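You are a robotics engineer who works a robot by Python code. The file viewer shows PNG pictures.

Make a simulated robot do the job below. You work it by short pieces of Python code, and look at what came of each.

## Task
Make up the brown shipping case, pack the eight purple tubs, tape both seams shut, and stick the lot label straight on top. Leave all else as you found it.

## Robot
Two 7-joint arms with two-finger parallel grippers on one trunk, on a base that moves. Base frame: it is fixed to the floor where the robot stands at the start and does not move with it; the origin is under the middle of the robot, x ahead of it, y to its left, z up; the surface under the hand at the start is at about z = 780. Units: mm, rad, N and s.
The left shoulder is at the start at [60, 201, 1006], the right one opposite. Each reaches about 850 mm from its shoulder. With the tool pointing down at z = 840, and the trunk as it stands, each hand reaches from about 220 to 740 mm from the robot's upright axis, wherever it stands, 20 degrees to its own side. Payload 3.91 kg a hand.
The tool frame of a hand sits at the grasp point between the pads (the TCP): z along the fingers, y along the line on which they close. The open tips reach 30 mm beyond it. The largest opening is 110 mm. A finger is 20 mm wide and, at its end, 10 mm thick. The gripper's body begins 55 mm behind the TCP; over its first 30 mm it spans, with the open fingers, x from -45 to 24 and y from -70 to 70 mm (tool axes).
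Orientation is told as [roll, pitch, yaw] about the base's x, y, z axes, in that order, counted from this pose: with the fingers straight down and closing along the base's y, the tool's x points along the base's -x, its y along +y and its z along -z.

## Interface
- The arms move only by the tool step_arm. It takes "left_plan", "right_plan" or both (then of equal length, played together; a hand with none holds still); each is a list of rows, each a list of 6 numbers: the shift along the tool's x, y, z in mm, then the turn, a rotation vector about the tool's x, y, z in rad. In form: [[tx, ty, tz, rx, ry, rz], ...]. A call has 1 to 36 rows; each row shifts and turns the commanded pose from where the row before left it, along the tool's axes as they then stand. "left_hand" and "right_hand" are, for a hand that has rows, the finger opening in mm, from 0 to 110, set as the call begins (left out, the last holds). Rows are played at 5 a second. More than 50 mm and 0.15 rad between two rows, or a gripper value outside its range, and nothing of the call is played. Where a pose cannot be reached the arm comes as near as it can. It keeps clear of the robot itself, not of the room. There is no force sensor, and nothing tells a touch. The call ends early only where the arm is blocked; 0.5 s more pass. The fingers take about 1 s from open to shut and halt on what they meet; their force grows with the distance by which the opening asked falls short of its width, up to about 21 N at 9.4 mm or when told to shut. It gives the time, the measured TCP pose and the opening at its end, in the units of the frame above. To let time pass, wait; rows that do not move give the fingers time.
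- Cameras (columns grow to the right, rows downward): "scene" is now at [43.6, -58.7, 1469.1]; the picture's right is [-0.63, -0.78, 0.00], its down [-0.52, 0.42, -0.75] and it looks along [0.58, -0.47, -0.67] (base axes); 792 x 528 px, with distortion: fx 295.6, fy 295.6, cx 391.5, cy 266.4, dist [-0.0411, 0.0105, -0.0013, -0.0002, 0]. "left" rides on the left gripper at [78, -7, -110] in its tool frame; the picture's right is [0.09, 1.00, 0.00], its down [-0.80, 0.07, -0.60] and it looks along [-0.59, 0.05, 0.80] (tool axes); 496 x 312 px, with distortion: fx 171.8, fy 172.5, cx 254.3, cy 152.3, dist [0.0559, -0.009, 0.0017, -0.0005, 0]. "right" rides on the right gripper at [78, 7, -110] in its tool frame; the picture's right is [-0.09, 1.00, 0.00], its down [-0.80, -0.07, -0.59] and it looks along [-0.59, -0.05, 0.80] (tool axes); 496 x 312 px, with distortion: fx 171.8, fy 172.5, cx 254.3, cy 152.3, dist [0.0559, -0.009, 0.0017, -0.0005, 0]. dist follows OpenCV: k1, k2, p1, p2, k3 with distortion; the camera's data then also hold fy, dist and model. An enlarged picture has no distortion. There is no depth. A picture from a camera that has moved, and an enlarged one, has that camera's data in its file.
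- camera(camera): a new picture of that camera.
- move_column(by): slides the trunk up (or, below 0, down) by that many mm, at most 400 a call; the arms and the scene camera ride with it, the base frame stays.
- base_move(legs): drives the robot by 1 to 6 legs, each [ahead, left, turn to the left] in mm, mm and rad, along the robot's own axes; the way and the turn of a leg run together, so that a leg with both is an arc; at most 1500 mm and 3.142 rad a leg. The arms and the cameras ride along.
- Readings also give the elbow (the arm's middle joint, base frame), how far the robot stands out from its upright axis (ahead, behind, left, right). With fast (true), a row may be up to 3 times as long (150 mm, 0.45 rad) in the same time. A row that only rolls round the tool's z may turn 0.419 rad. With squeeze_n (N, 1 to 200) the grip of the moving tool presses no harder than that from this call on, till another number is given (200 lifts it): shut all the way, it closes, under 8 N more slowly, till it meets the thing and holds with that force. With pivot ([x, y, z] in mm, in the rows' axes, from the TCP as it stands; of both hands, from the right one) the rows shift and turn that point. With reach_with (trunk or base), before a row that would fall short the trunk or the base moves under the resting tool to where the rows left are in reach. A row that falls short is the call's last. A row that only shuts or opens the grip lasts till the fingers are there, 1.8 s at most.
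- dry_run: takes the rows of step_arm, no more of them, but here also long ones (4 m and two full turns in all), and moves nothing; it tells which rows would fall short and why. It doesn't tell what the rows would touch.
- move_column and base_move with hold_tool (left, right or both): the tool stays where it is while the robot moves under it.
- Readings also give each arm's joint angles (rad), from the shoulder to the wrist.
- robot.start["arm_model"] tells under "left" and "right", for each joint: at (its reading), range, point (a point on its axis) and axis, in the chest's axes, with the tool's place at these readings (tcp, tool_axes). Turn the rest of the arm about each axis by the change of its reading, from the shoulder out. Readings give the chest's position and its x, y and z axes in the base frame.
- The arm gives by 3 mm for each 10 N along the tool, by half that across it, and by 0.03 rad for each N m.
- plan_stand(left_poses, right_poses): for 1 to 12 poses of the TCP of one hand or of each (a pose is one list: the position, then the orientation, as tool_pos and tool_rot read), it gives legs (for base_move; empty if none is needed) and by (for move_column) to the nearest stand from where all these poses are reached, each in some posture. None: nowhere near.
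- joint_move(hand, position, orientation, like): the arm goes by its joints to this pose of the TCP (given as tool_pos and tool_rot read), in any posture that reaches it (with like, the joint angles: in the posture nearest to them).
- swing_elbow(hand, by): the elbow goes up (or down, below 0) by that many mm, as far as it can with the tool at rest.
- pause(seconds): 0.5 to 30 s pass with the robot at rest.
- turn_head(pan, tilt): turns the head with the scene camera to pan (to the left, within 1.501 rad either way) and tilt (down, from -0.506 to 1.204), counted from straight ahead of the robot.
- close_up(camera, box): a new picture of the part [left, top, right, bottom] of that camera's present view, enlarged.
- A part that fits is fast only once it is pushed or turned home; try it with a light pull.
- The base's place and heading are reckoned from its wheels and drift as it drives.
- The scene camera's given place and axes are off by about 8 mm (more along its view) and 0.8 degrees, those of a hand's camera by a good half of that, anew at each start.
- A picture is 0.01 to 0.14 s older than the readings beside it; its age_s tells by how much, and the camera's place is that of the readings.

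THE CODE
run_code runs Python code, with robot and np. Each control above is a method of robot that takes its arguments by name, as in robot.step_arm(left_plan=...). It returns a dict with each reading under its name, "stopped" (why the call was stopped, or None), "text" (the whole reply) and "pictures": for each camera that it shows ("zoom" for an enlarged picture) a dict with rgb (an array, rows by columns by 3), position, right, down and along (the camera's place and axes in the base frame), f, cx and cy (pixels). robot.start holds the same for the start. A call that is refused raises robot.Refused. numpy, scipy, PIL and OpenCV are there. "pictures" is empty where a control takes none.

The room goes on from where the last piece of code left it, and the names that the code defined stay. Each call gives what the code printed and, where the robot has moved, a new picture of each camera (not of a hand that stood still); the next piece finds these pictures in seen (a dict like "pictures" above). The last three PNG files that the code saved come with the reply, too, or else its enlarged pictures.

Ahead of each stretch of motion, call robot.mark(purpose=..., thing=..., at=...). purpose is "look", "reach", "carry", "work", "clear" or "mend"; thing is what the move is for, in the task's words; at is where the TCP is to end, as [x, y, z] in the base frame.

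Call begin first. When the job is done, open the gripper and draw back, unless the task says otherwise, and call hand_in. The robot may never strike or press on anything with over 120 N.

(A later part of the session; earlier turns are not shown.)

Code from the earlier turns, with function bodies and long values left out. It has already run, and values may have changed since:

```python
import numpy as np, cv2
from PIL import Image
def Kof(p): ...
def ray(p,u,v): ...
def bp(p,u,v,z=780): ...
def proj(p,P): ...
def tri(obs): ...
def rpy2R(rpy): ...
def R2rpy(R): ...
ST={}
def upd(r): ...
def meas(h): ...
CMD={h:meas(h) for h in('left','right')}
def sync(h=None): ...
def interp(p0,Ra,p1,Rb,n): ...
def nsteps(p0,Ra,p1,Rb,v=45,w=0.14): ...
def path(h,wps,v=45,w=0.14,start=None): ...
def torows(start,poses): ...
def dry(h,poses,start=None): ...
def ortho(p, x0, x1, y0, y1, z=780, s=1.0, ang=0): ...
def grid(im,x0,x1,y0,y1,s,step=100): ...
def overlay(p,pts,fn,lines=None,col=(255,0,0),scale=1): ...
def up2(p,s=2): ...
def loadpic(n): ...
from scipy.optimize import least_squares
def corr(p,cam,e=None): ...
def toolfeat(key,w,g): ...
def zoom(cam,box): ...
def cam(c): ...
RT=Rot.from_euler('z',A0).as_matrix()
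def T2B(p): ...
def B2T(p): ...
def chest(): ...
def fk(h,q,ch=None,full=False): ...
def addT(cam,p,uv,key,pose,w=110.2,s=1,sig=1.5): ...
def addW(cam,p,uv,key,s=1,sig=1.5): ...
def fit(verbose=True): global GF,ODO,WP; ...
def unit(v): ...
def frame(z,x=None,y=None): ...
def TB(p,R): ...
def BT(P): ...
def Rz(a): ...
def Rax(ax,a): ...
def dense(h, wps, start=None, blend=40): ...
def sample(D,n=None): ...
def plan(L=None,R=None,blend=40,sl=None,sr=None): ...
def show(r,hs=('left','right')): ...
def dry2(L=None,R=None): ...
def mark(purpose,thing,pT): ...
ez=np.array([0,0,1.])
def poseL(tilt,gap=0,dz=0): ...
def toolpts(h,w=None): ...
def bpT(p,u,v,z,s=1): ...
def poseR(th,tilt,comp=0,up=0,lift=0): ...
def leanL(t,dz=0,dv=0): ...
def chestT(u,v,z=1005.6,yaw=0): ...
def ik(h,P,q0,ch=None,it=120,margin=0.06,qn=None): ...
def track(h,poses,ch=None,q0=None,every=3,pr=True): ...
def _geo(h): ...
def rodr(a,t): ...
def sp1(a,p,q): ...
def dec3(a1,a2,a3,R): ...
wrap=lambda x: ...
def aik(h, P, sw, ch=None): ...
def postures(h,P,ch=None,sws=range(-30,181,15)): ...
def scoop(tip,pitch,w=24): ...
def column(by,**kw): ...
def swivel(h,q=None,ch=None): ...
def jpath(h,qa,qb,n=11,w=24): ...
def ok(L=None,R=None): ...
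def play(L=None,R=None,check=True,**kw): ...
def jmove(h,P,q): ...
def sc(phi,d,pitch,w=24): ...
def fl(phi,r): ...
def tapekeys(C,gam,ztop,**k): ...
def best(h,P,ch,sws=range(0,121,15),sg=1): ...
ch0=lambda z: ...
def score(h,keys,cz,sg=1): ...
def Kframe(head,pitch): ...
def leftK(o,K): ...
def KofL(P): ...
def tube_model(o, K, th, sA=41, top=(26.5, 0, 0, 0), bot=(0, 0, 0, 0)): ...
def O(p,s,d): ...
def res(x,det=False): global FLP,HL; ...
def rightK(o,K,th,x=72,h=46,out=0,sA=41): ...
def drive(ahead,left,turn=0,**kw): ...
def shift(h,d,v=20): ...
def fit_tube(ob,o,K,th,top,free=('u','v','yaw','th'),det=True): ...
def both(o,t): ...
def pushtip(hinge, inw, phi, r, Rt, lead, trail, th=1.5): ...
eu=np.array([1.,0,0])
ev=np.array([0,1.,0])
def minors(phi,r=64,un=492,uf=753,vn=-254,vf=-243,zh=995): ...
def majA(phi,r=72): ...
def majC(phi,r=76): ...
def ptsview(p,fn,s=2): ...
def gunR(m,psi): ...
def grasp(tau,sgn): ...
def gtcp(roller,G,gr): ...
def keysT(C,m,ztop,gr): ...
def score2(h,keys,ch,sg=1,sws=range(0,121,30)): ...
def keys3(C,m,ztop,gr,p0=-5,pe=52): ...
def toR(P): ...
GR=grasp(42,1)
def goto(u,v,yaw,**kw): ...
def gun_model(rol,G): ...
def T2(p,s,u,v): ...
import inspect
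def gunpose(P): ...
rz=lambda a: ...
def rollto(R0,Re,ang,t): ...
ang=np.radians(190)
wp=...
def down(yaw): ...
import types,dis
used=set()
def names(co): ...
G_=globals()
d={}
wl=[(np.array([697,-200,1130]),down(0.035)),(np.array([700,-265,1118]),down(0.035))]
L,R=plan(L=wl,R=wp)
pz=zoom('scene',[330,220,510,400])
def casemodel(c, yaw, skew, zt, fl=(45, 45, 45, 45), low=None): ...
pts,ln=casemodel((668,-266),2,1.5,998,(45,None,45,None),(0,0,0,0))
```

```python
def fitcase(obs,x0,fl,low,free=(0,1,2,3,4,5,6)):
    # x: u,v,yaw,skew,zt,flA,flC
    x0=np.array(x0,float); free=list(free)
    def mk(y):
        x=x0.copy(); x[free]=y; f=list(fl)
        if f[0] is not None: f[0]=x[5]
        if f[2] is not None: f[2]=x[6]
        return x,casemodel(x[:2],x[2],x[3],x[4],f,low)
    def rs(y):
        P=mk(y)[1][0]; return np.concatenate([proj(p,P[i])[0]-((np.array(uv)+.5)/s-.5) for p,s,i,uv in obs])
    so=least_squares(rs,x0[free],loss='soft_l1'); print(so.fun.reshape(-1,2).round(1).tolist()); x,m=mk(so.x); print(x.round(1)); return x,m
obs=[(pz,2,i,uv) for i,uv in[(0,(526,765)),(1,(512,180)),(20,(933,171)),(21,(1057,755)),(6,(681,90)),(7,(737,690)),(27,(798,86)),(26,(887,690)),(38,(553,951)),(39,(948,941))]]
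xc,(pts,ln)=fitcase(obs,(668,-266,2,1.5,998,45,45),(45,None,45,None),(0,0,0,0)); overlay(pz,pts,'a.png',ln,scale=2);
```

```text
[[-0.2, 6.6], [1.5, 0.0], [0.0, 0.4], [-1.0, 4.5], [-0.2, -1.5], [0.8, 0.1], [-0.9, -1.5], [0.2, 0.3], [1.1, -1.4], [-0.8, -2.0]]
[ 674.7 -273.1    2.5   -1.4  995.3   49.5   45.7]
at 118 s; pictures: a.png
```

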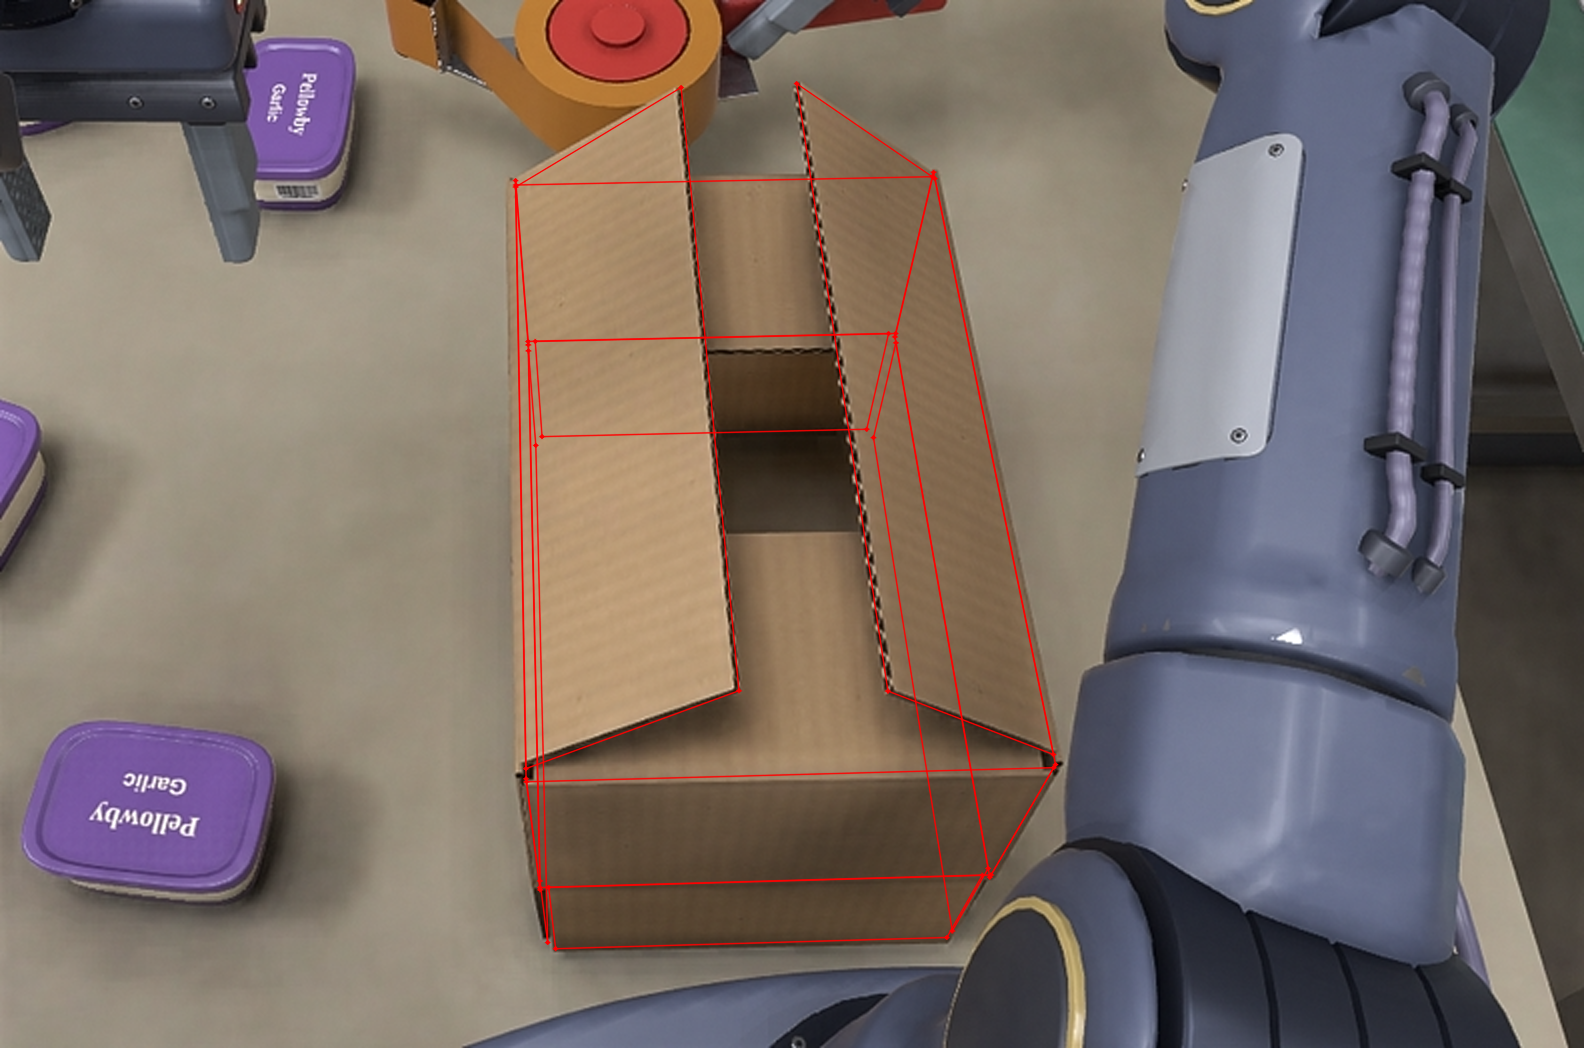

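```python
CC=np.array([674.5,-273.]); YC=np.radians(2.5); lu=Rz(YC)@eu; lv=Rz(YC)@ev
def cp_(s,t,z): return np.r_[CC,z]+lu*s+lv*t
pe,Re=gtcp(cp_(205,0,952),gunR(-lu,-12),GR); Rs_=BT(CMD['right'])[1]
wp=[(np.array([990,-300,985]),rollto(Rs_,Re,ang,0.2)),(np.array([975,-290,1055]),rollto(Rs_,Re,ang,0.45)),(np.array([965,-280,1105]),rollto(Rs_,Re,ang,0.72)),(pe,Re)]
wl=[(np.array([697,-200,1130]),down(YC)),(cp_(28,0,1112),down(YC))]
L,R=plan(L=wl,R=wp)
mark('carry','tape gun',pe)
play(L,R)
pl=cam('left'); pr2=cam('right'); pz=zoom('scene',[330,190,510,400])
pts,ln=gun_model(*gunpose(meas('right'))); 
pc,lc=casemodel(xc[:2],xc[2],xc[3],997,(49,None,46,None))
overlay(pl,np.vstack([pts,pc]),'l.png',ln+[(a+len(pts),b+len(pts)) for a,b in lc],scale=3)
overlay(pr2,np.vstack([pts,pc]),'r.png',ln+[(a+len(pts),b+len(pts)) for a,b in lc],scale=3);
overlay(pz,pts,'a.png',ln,scale=2);
```

```text
left T [ 701.8 -272.4 1110.8] z [-0.01 -0.   -1.  ] x [-1.   -0.03  0.01] w 60.2 | err [-0.7 -0.6 -1.2] [-0.001, 0.007, -0.012] 
   q [-0.925, 0.927, 0.127, 1.129, -0.283, 1.405, 0.794] elb [ 475.  -60. 1368.]
right T [ 956.7 -268.  1134.8] z [-0.17  0.74 -0.65] x [0.13 0.67 0.73] w 21.8 | err [ 1.1 -0.3  0.6] [0.002, 0.001, -0.002] 
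   q [0.25, 0.777, -0.161, 0.808, 0.618, 1.653, 1.602] elb [ 679. -420. 1313.]
t 123.1 stopped None chest [ 294.46 -201.1  1106.2 ]
at 123 s; pictures: scene, right, left, l.png, r.png, a.png
```

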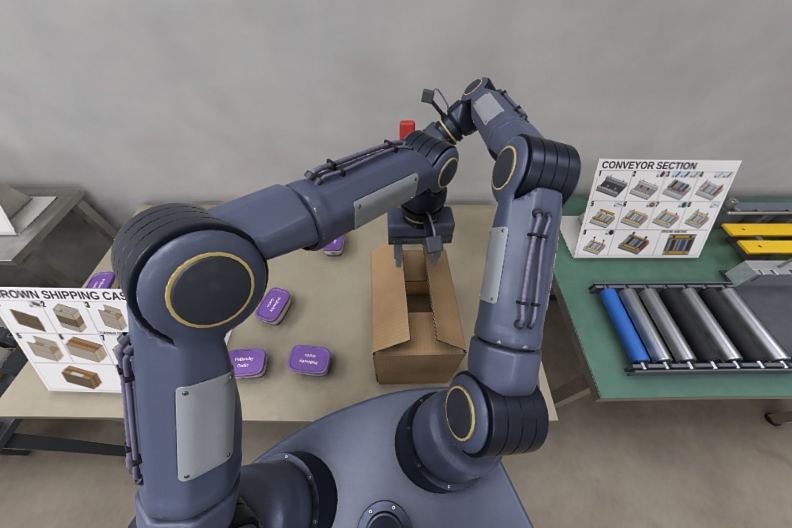

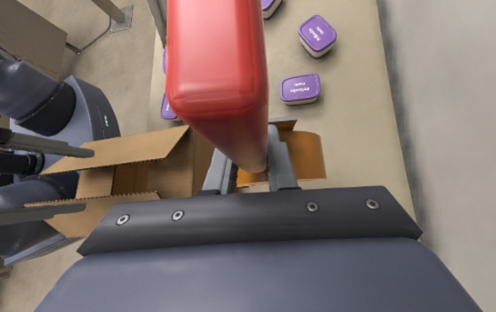

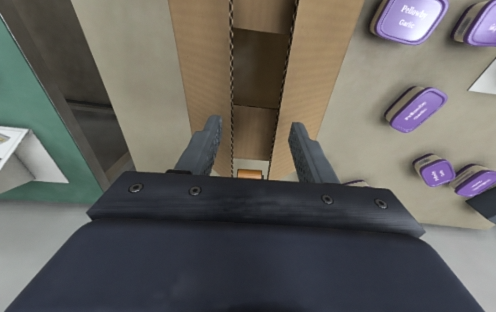

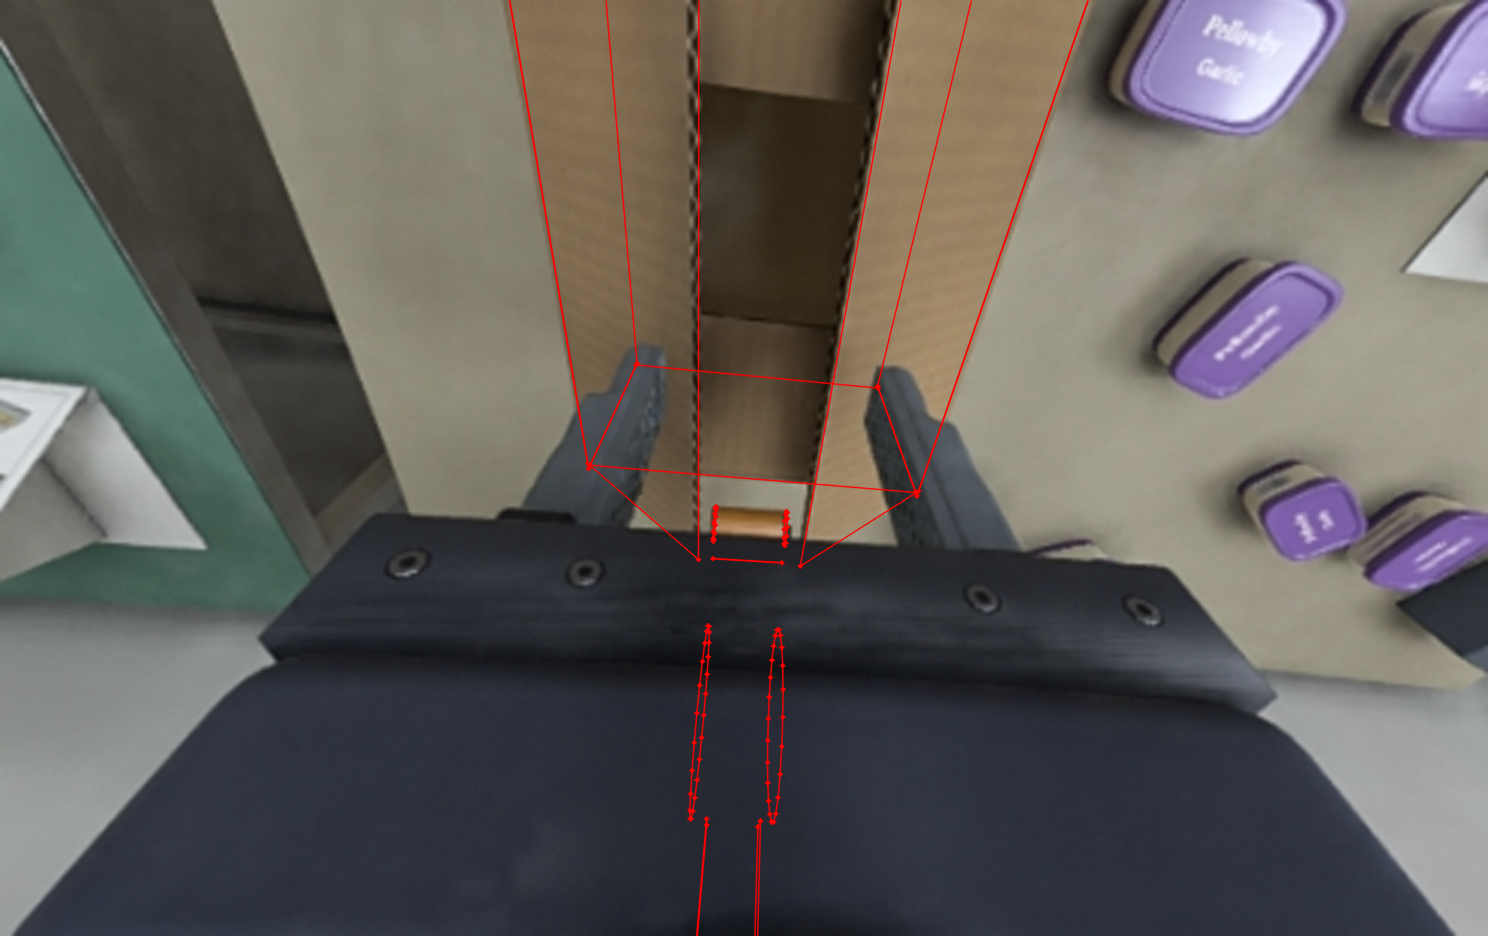

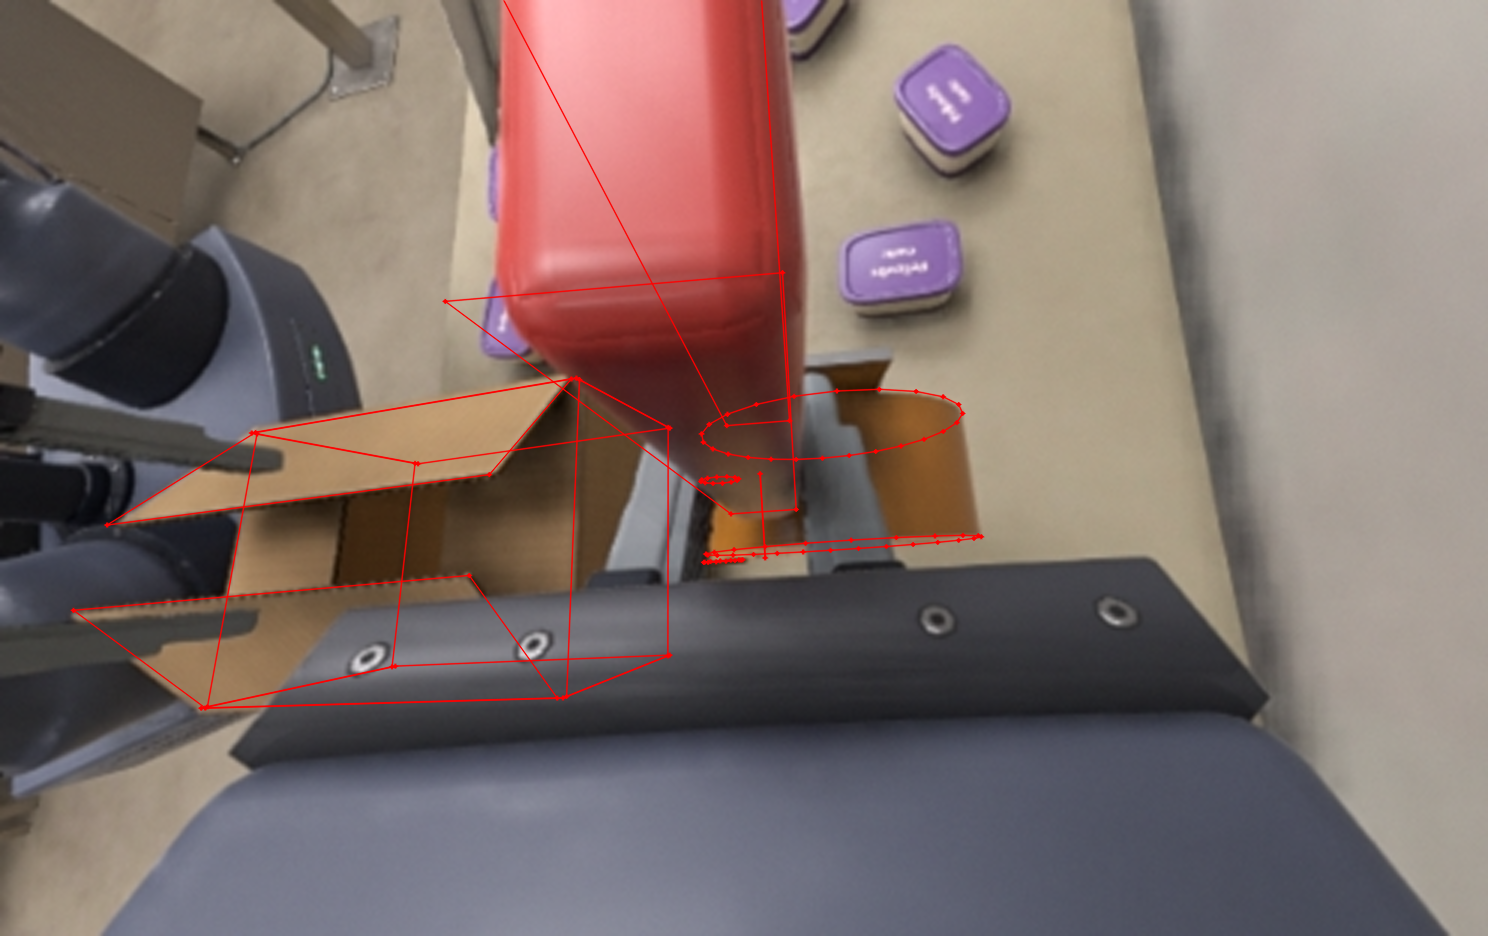

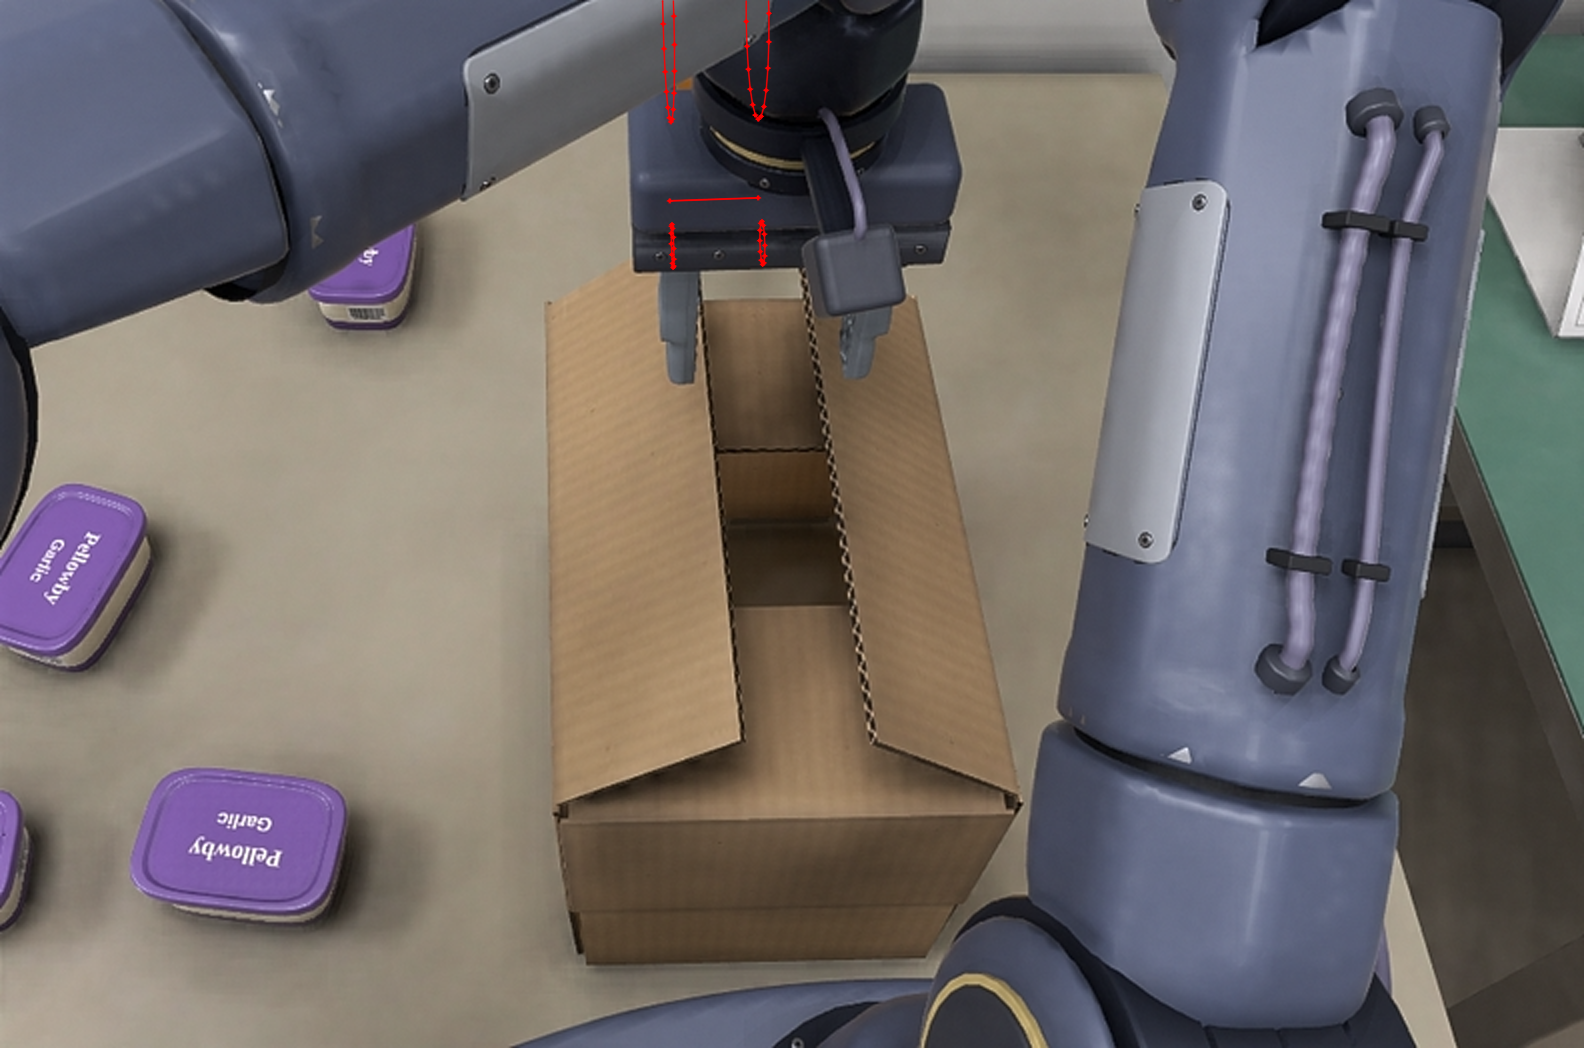

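```python
def gw(s,z,psi,v=20,t=0): 
    p,Rm=gtcp(cp_(s,t,z),gunR(-lu,psi),GR); return (p,Rm,v)
def gstat():
    r,G=gunpose(meas('right')); rc,_=gunpose(CMD['right']); f=lambda r:np.round([(r-np.r_[CC,0])@lu,(r-np.r_[CC,0])@lv,r[2]],1)
    print('roller s,t,z',f(r),'cmd',f(rc),'w',ST['right_width'])
L,R=plan(L=[(cp_(28,0,1045),down(YC),12),(cp_(28,0,1027),down(YC),5)],R=[gw(152,944,-12)])
mark('work','bottom flaps of the case',cp_(28,0,1027))
play(L,R); gstat()
pl=cam('left'); pr2=cam('right'); pz=zoom('scene',[330,220,510,400])
pts,ln=gun_model(*gunpose(meas('right'))); 
pc,lc=casemodel(xc[:2],xc[2],xc[3],997,(90,None,90,None))
overlay(pl,np.vstack([pts,pc]),'l.png',ln+[(a+len(pts),b+len(pts)) for a,b in lc],scale=3)
overlay(pr2,np.vstack([pts,pc]),'r.png',ln+[(a+len(pts),b+len(pts)) for a,b in lc],scale=3);
overlay(pz,pc,'a.png',lc,scale=2);
```

```text
left T [ 701.  -272.9 1030.5] z [-0. -0. -1.] x [-1.   -0.03  0.  ] w 59.1 | err [-1.5 -1.1  3.5] [-0.003, 0.005, -0.011] 
   q [-0.901, 0.997, 0.105, 1.278, -0.302, 1.182, 0.815] elb [ 494.  -65. 1354.]
right T [ 904.2 -271.3 1125.3] z [-0.17  0.74 -0.65] x [0.13 0.67 0.73] w 21.8 | err [ 1.5 -1.3 -0.9] [0.003, 0.002, 0.002] 
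   q [0.23, 0.602, -0.169, 1.148, 0.597, 1.518, 1.504] elb [ 639. -432. 1350.]
t 125.5 stopped None chest [ 293.95 -200.   1104.5 ]
roller s,t,z [153.1  -1.  943.3] cmd [152.   0. 944.] w 21.8
at 125 s; pictures: scene, right, left, l.png, r.png, a.png
```

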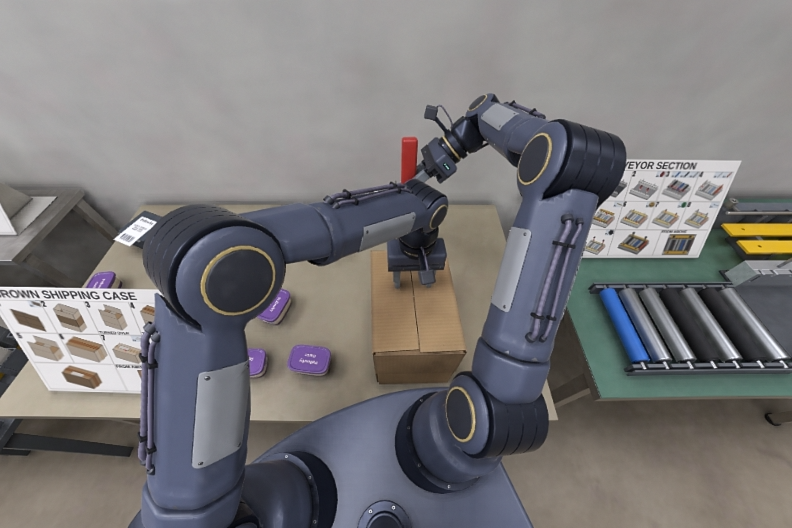

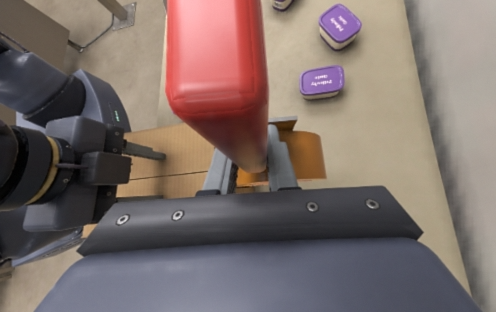

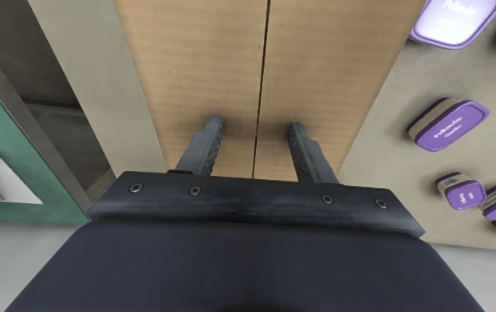

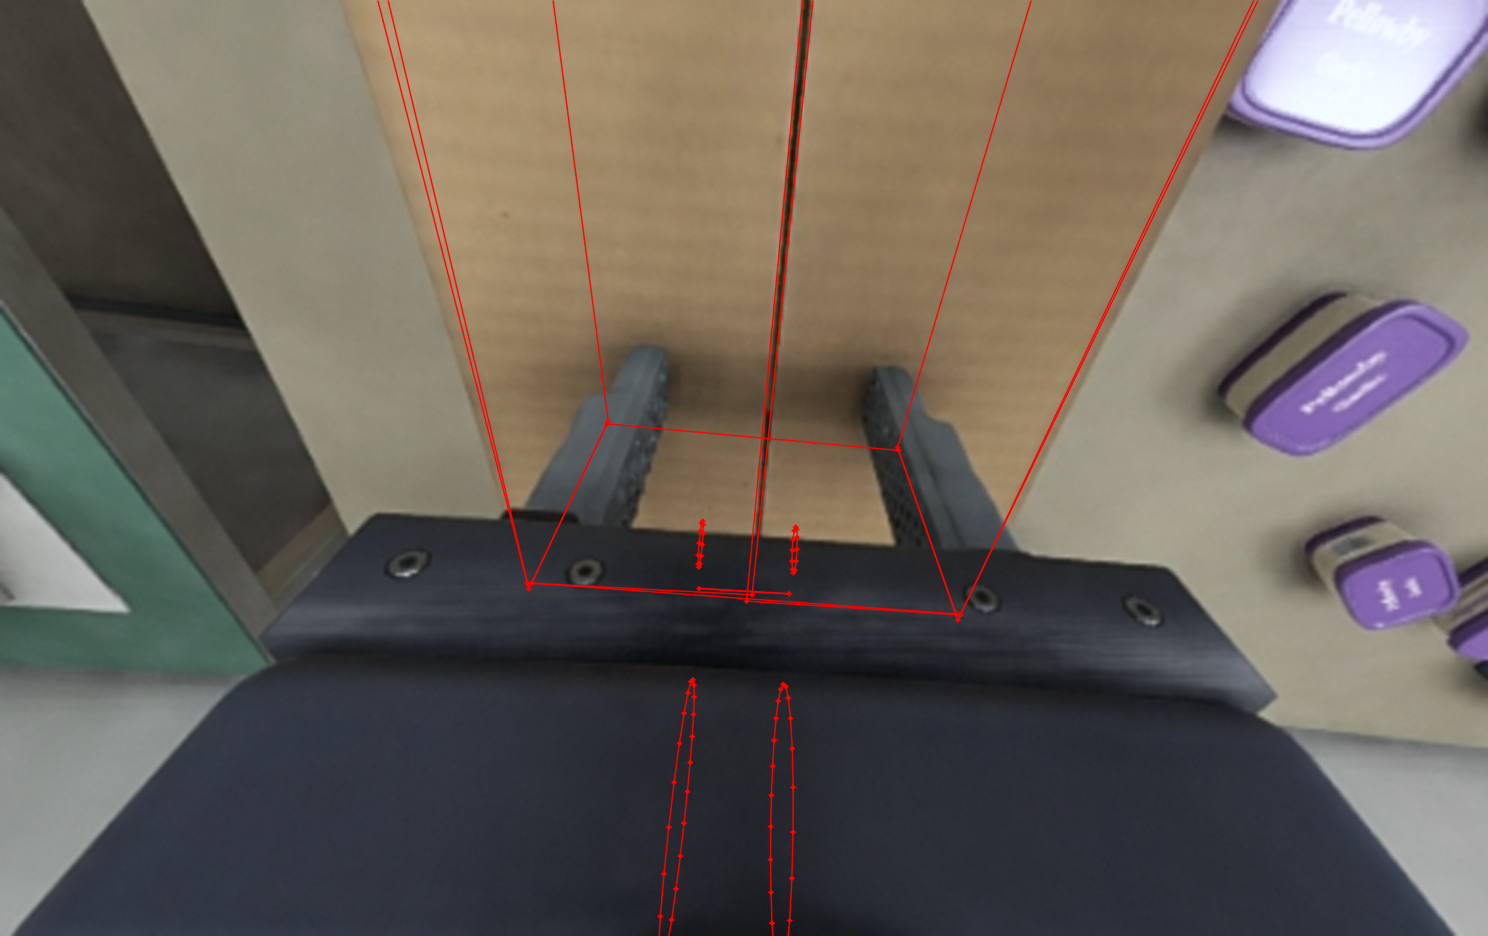

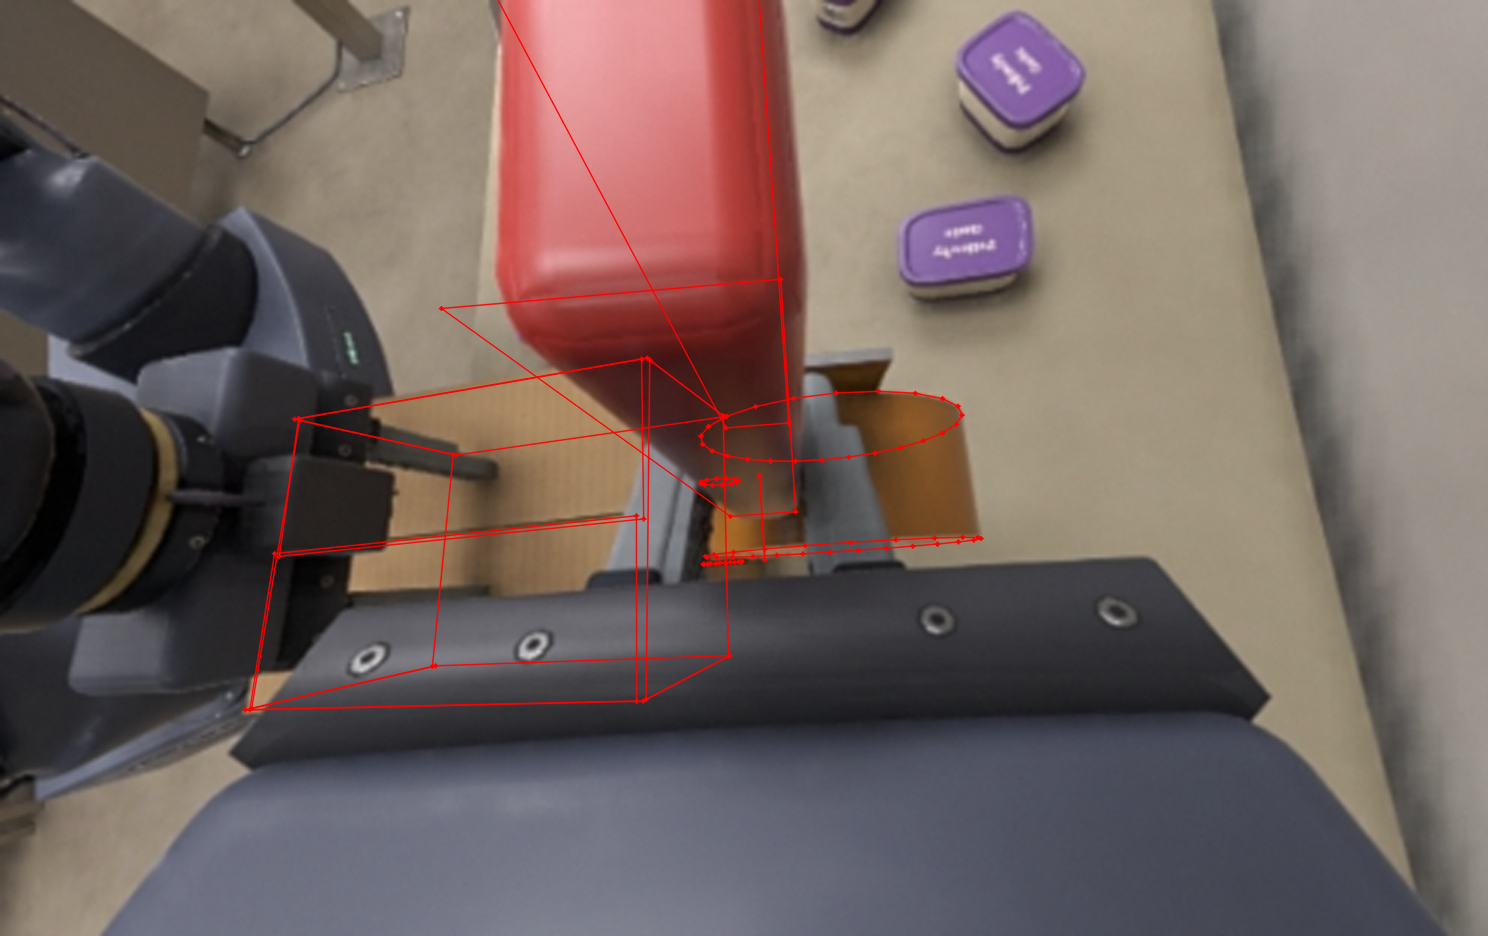

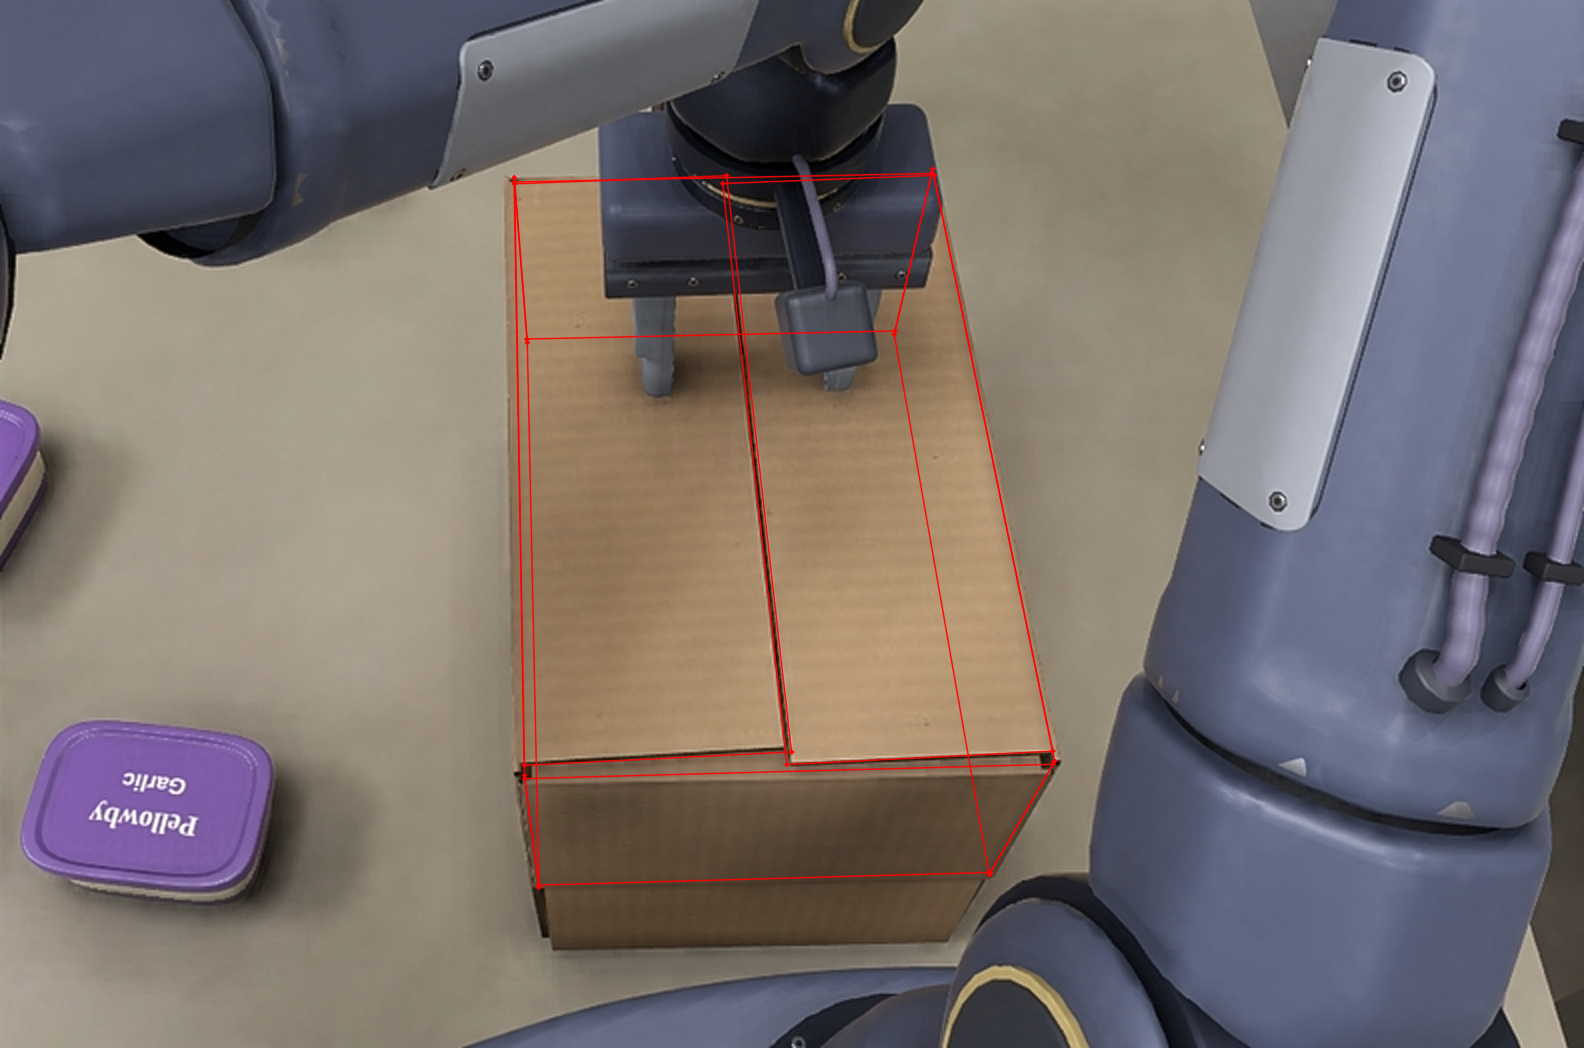

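```python
L,R=plan(L=[(cp_(28,0,1026),down(YC+0.09),6)],R=[gw(138,944,-12,3)])
mark('work','tape on the bottom seam',R and BT(R[-1])[0])
play(L,R); gstat()
pr2=cam('right'); pz=zoom('scene',[330,220,510,400])
Image.fromarray(cv2.resize(pr2['rgb'],None,fx=3,fy=3,interpolation=cv2.INTER_CUBIC)).save('r.png')
overlay(pz,pc,'a.png',lc,scale=2);
```

```text
left T [ 701.  -273.2 1029.9] z [-0.  0. -1.] x [-0.99 -0.11  0.  ] w 60.0 | err [-1.5 -1.5  3.9] [0.002, 0.0, -0.02] 
   q [-0.916, 0.997, 0.082, 1.278, -0.288, 1.18, 0.89] elb [ 493.  -75. 1355.]
right T [ 890.9 -270.5 1125.8] z [-0.16  0.74 -0.65] x [0.12 0.67 0.73] w 21.8 | err [ 2.2  0.1 -0.4] [0.002, -0.012, -0.002] 
   q [0.222, 0.553, -0.169, 1.23, 0.593, 1.477, 1.482] elb [ 626. -436. 1366.]
t 126.8 stopped None chest [ 294.17 -200.04 1104.5 ]
roller s,t,z [142.4   0.5 942.8] cmd [138.   0. 944.] w 21.8
at 127 s; pictures: scene, right, left, r.png, a.png
```

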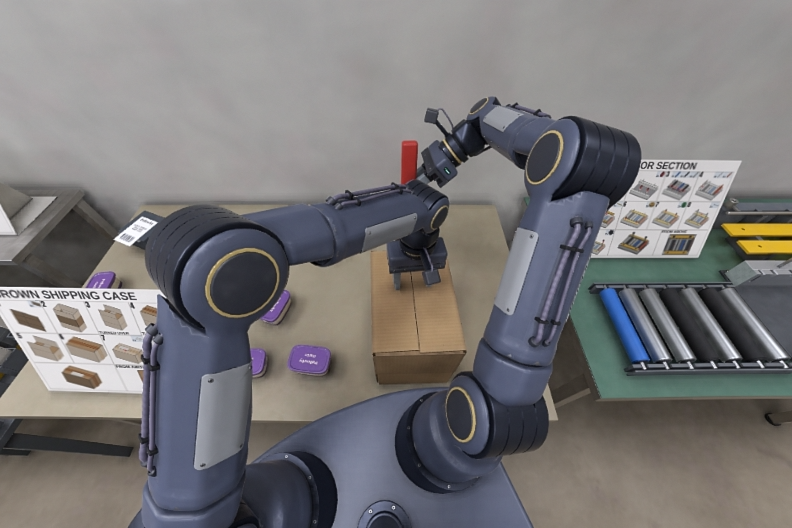

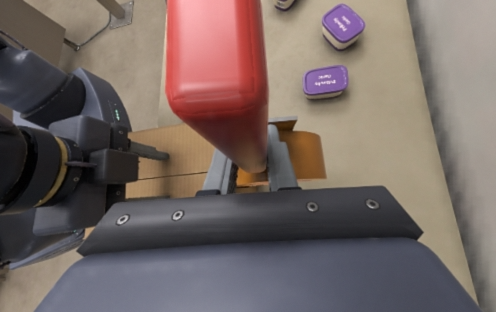

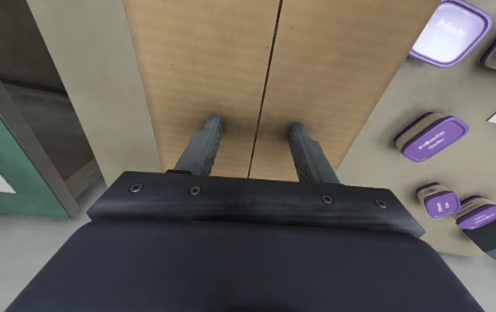

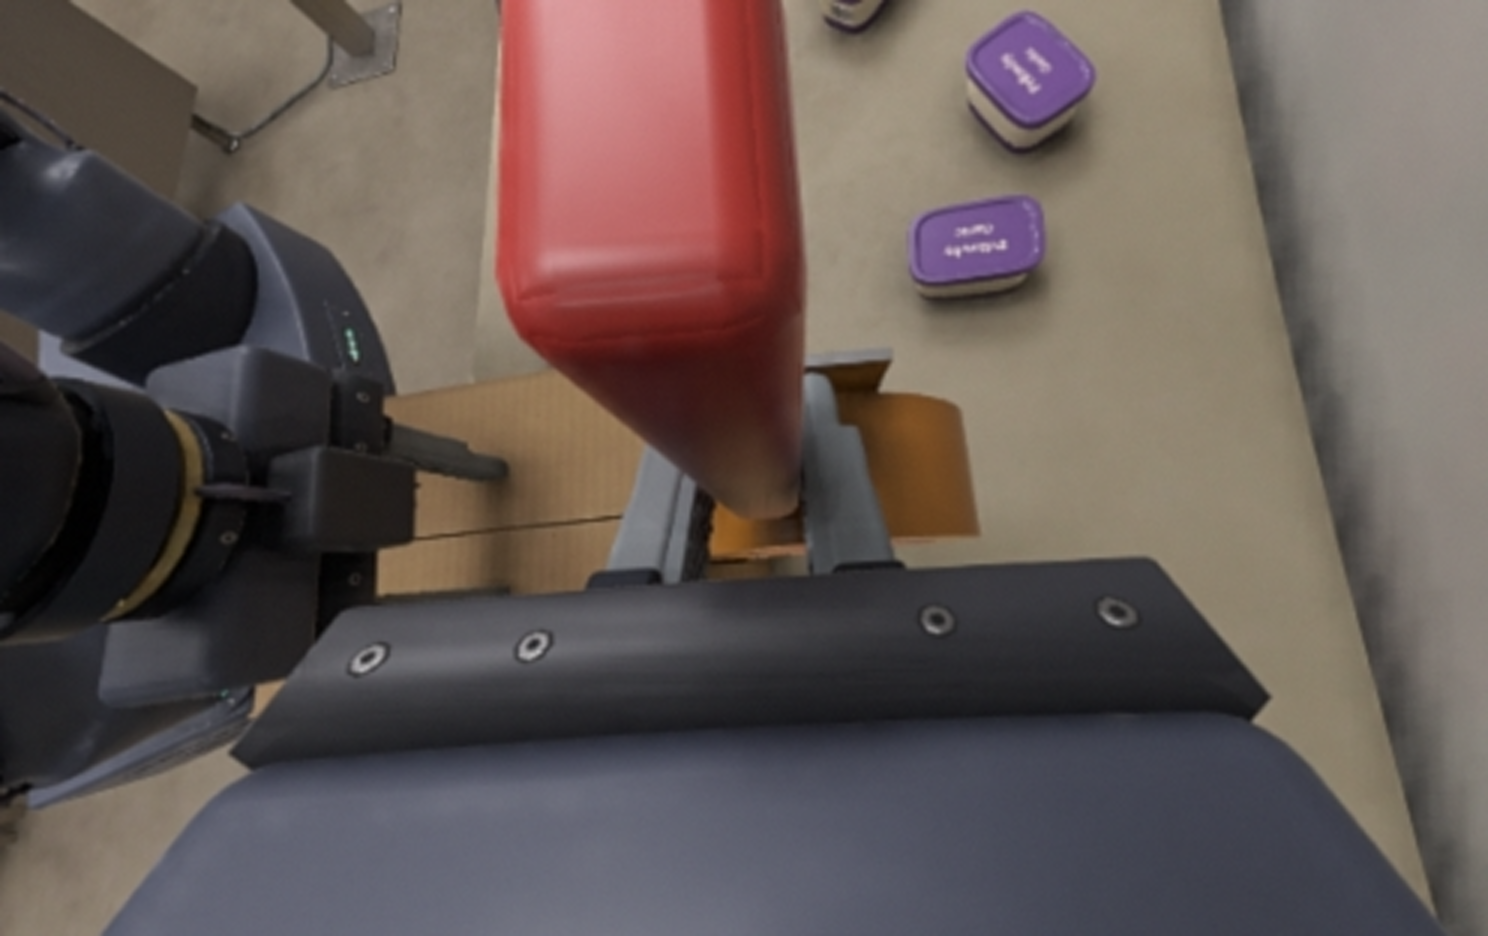

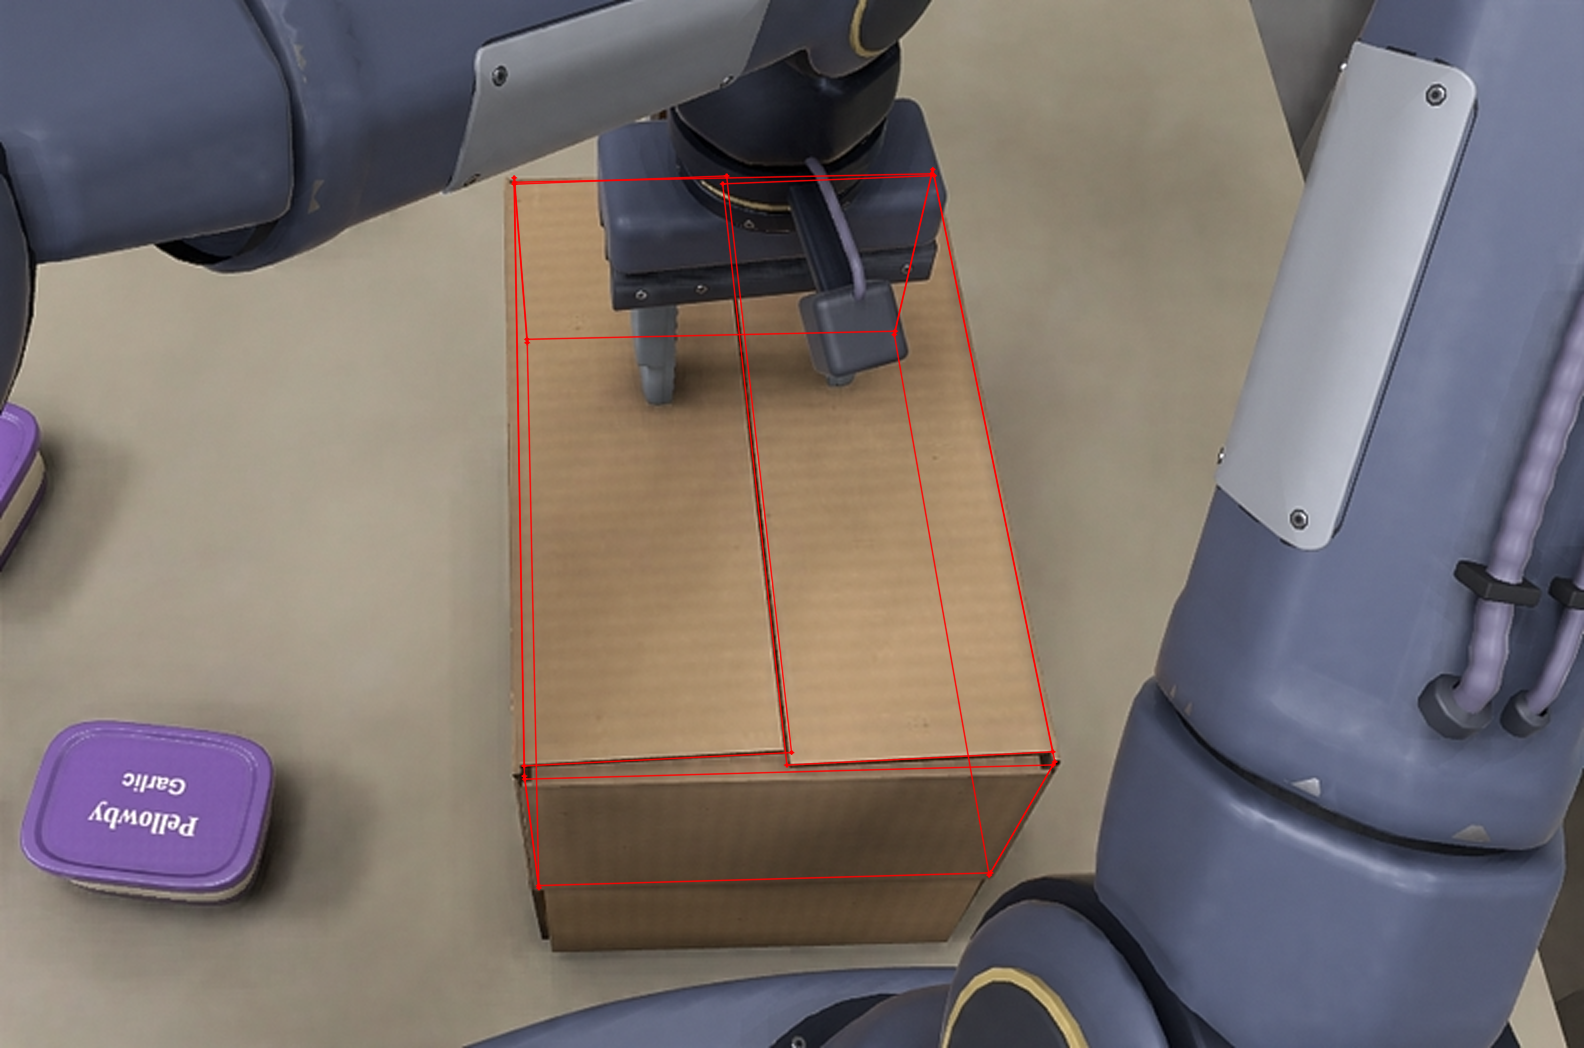

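```python
z0=zoom('right',[200,140,300,203])
L,R=plan(R=[gw(135.5,944,-12,3),gw(135.5,985,-12,9)],blend=1)
mark('work','tape on the bottom seam',BT(R[-1])[0])
play(R=R); gstat()
z1=zoom('right',[200,140,300,203]); pz=zoom('scene',[360,160,450,280])
Image.fromarray(np.hstack([z0['rgb'],z1['rgb']])).save('r.png')
Image.fromarray(pz['rgb']).save('a.png')
```

```text
right T [ 887.1 -270.2 1166.9] z [-0.16  0.74 -0.66] x [0.11 0.67 0.73] w 21.8 | err [ 0.9  0.5 -0.3] [0.001, -0.017, 0.0] 
   q [0.195, 0.511, -0.168, 1.169, 0.585, 1.546, 1.557] elb [ 614. -438. 1371.]
t 128.5 stopped None chest [ 294.27 -200.02 1104.5 ]
roller s,t,z [139.6   0.6 983.5] cmd [135.5   0.  985. ] w 21.8
at 128 s; pictures: scene, right, r.png, a.png
```

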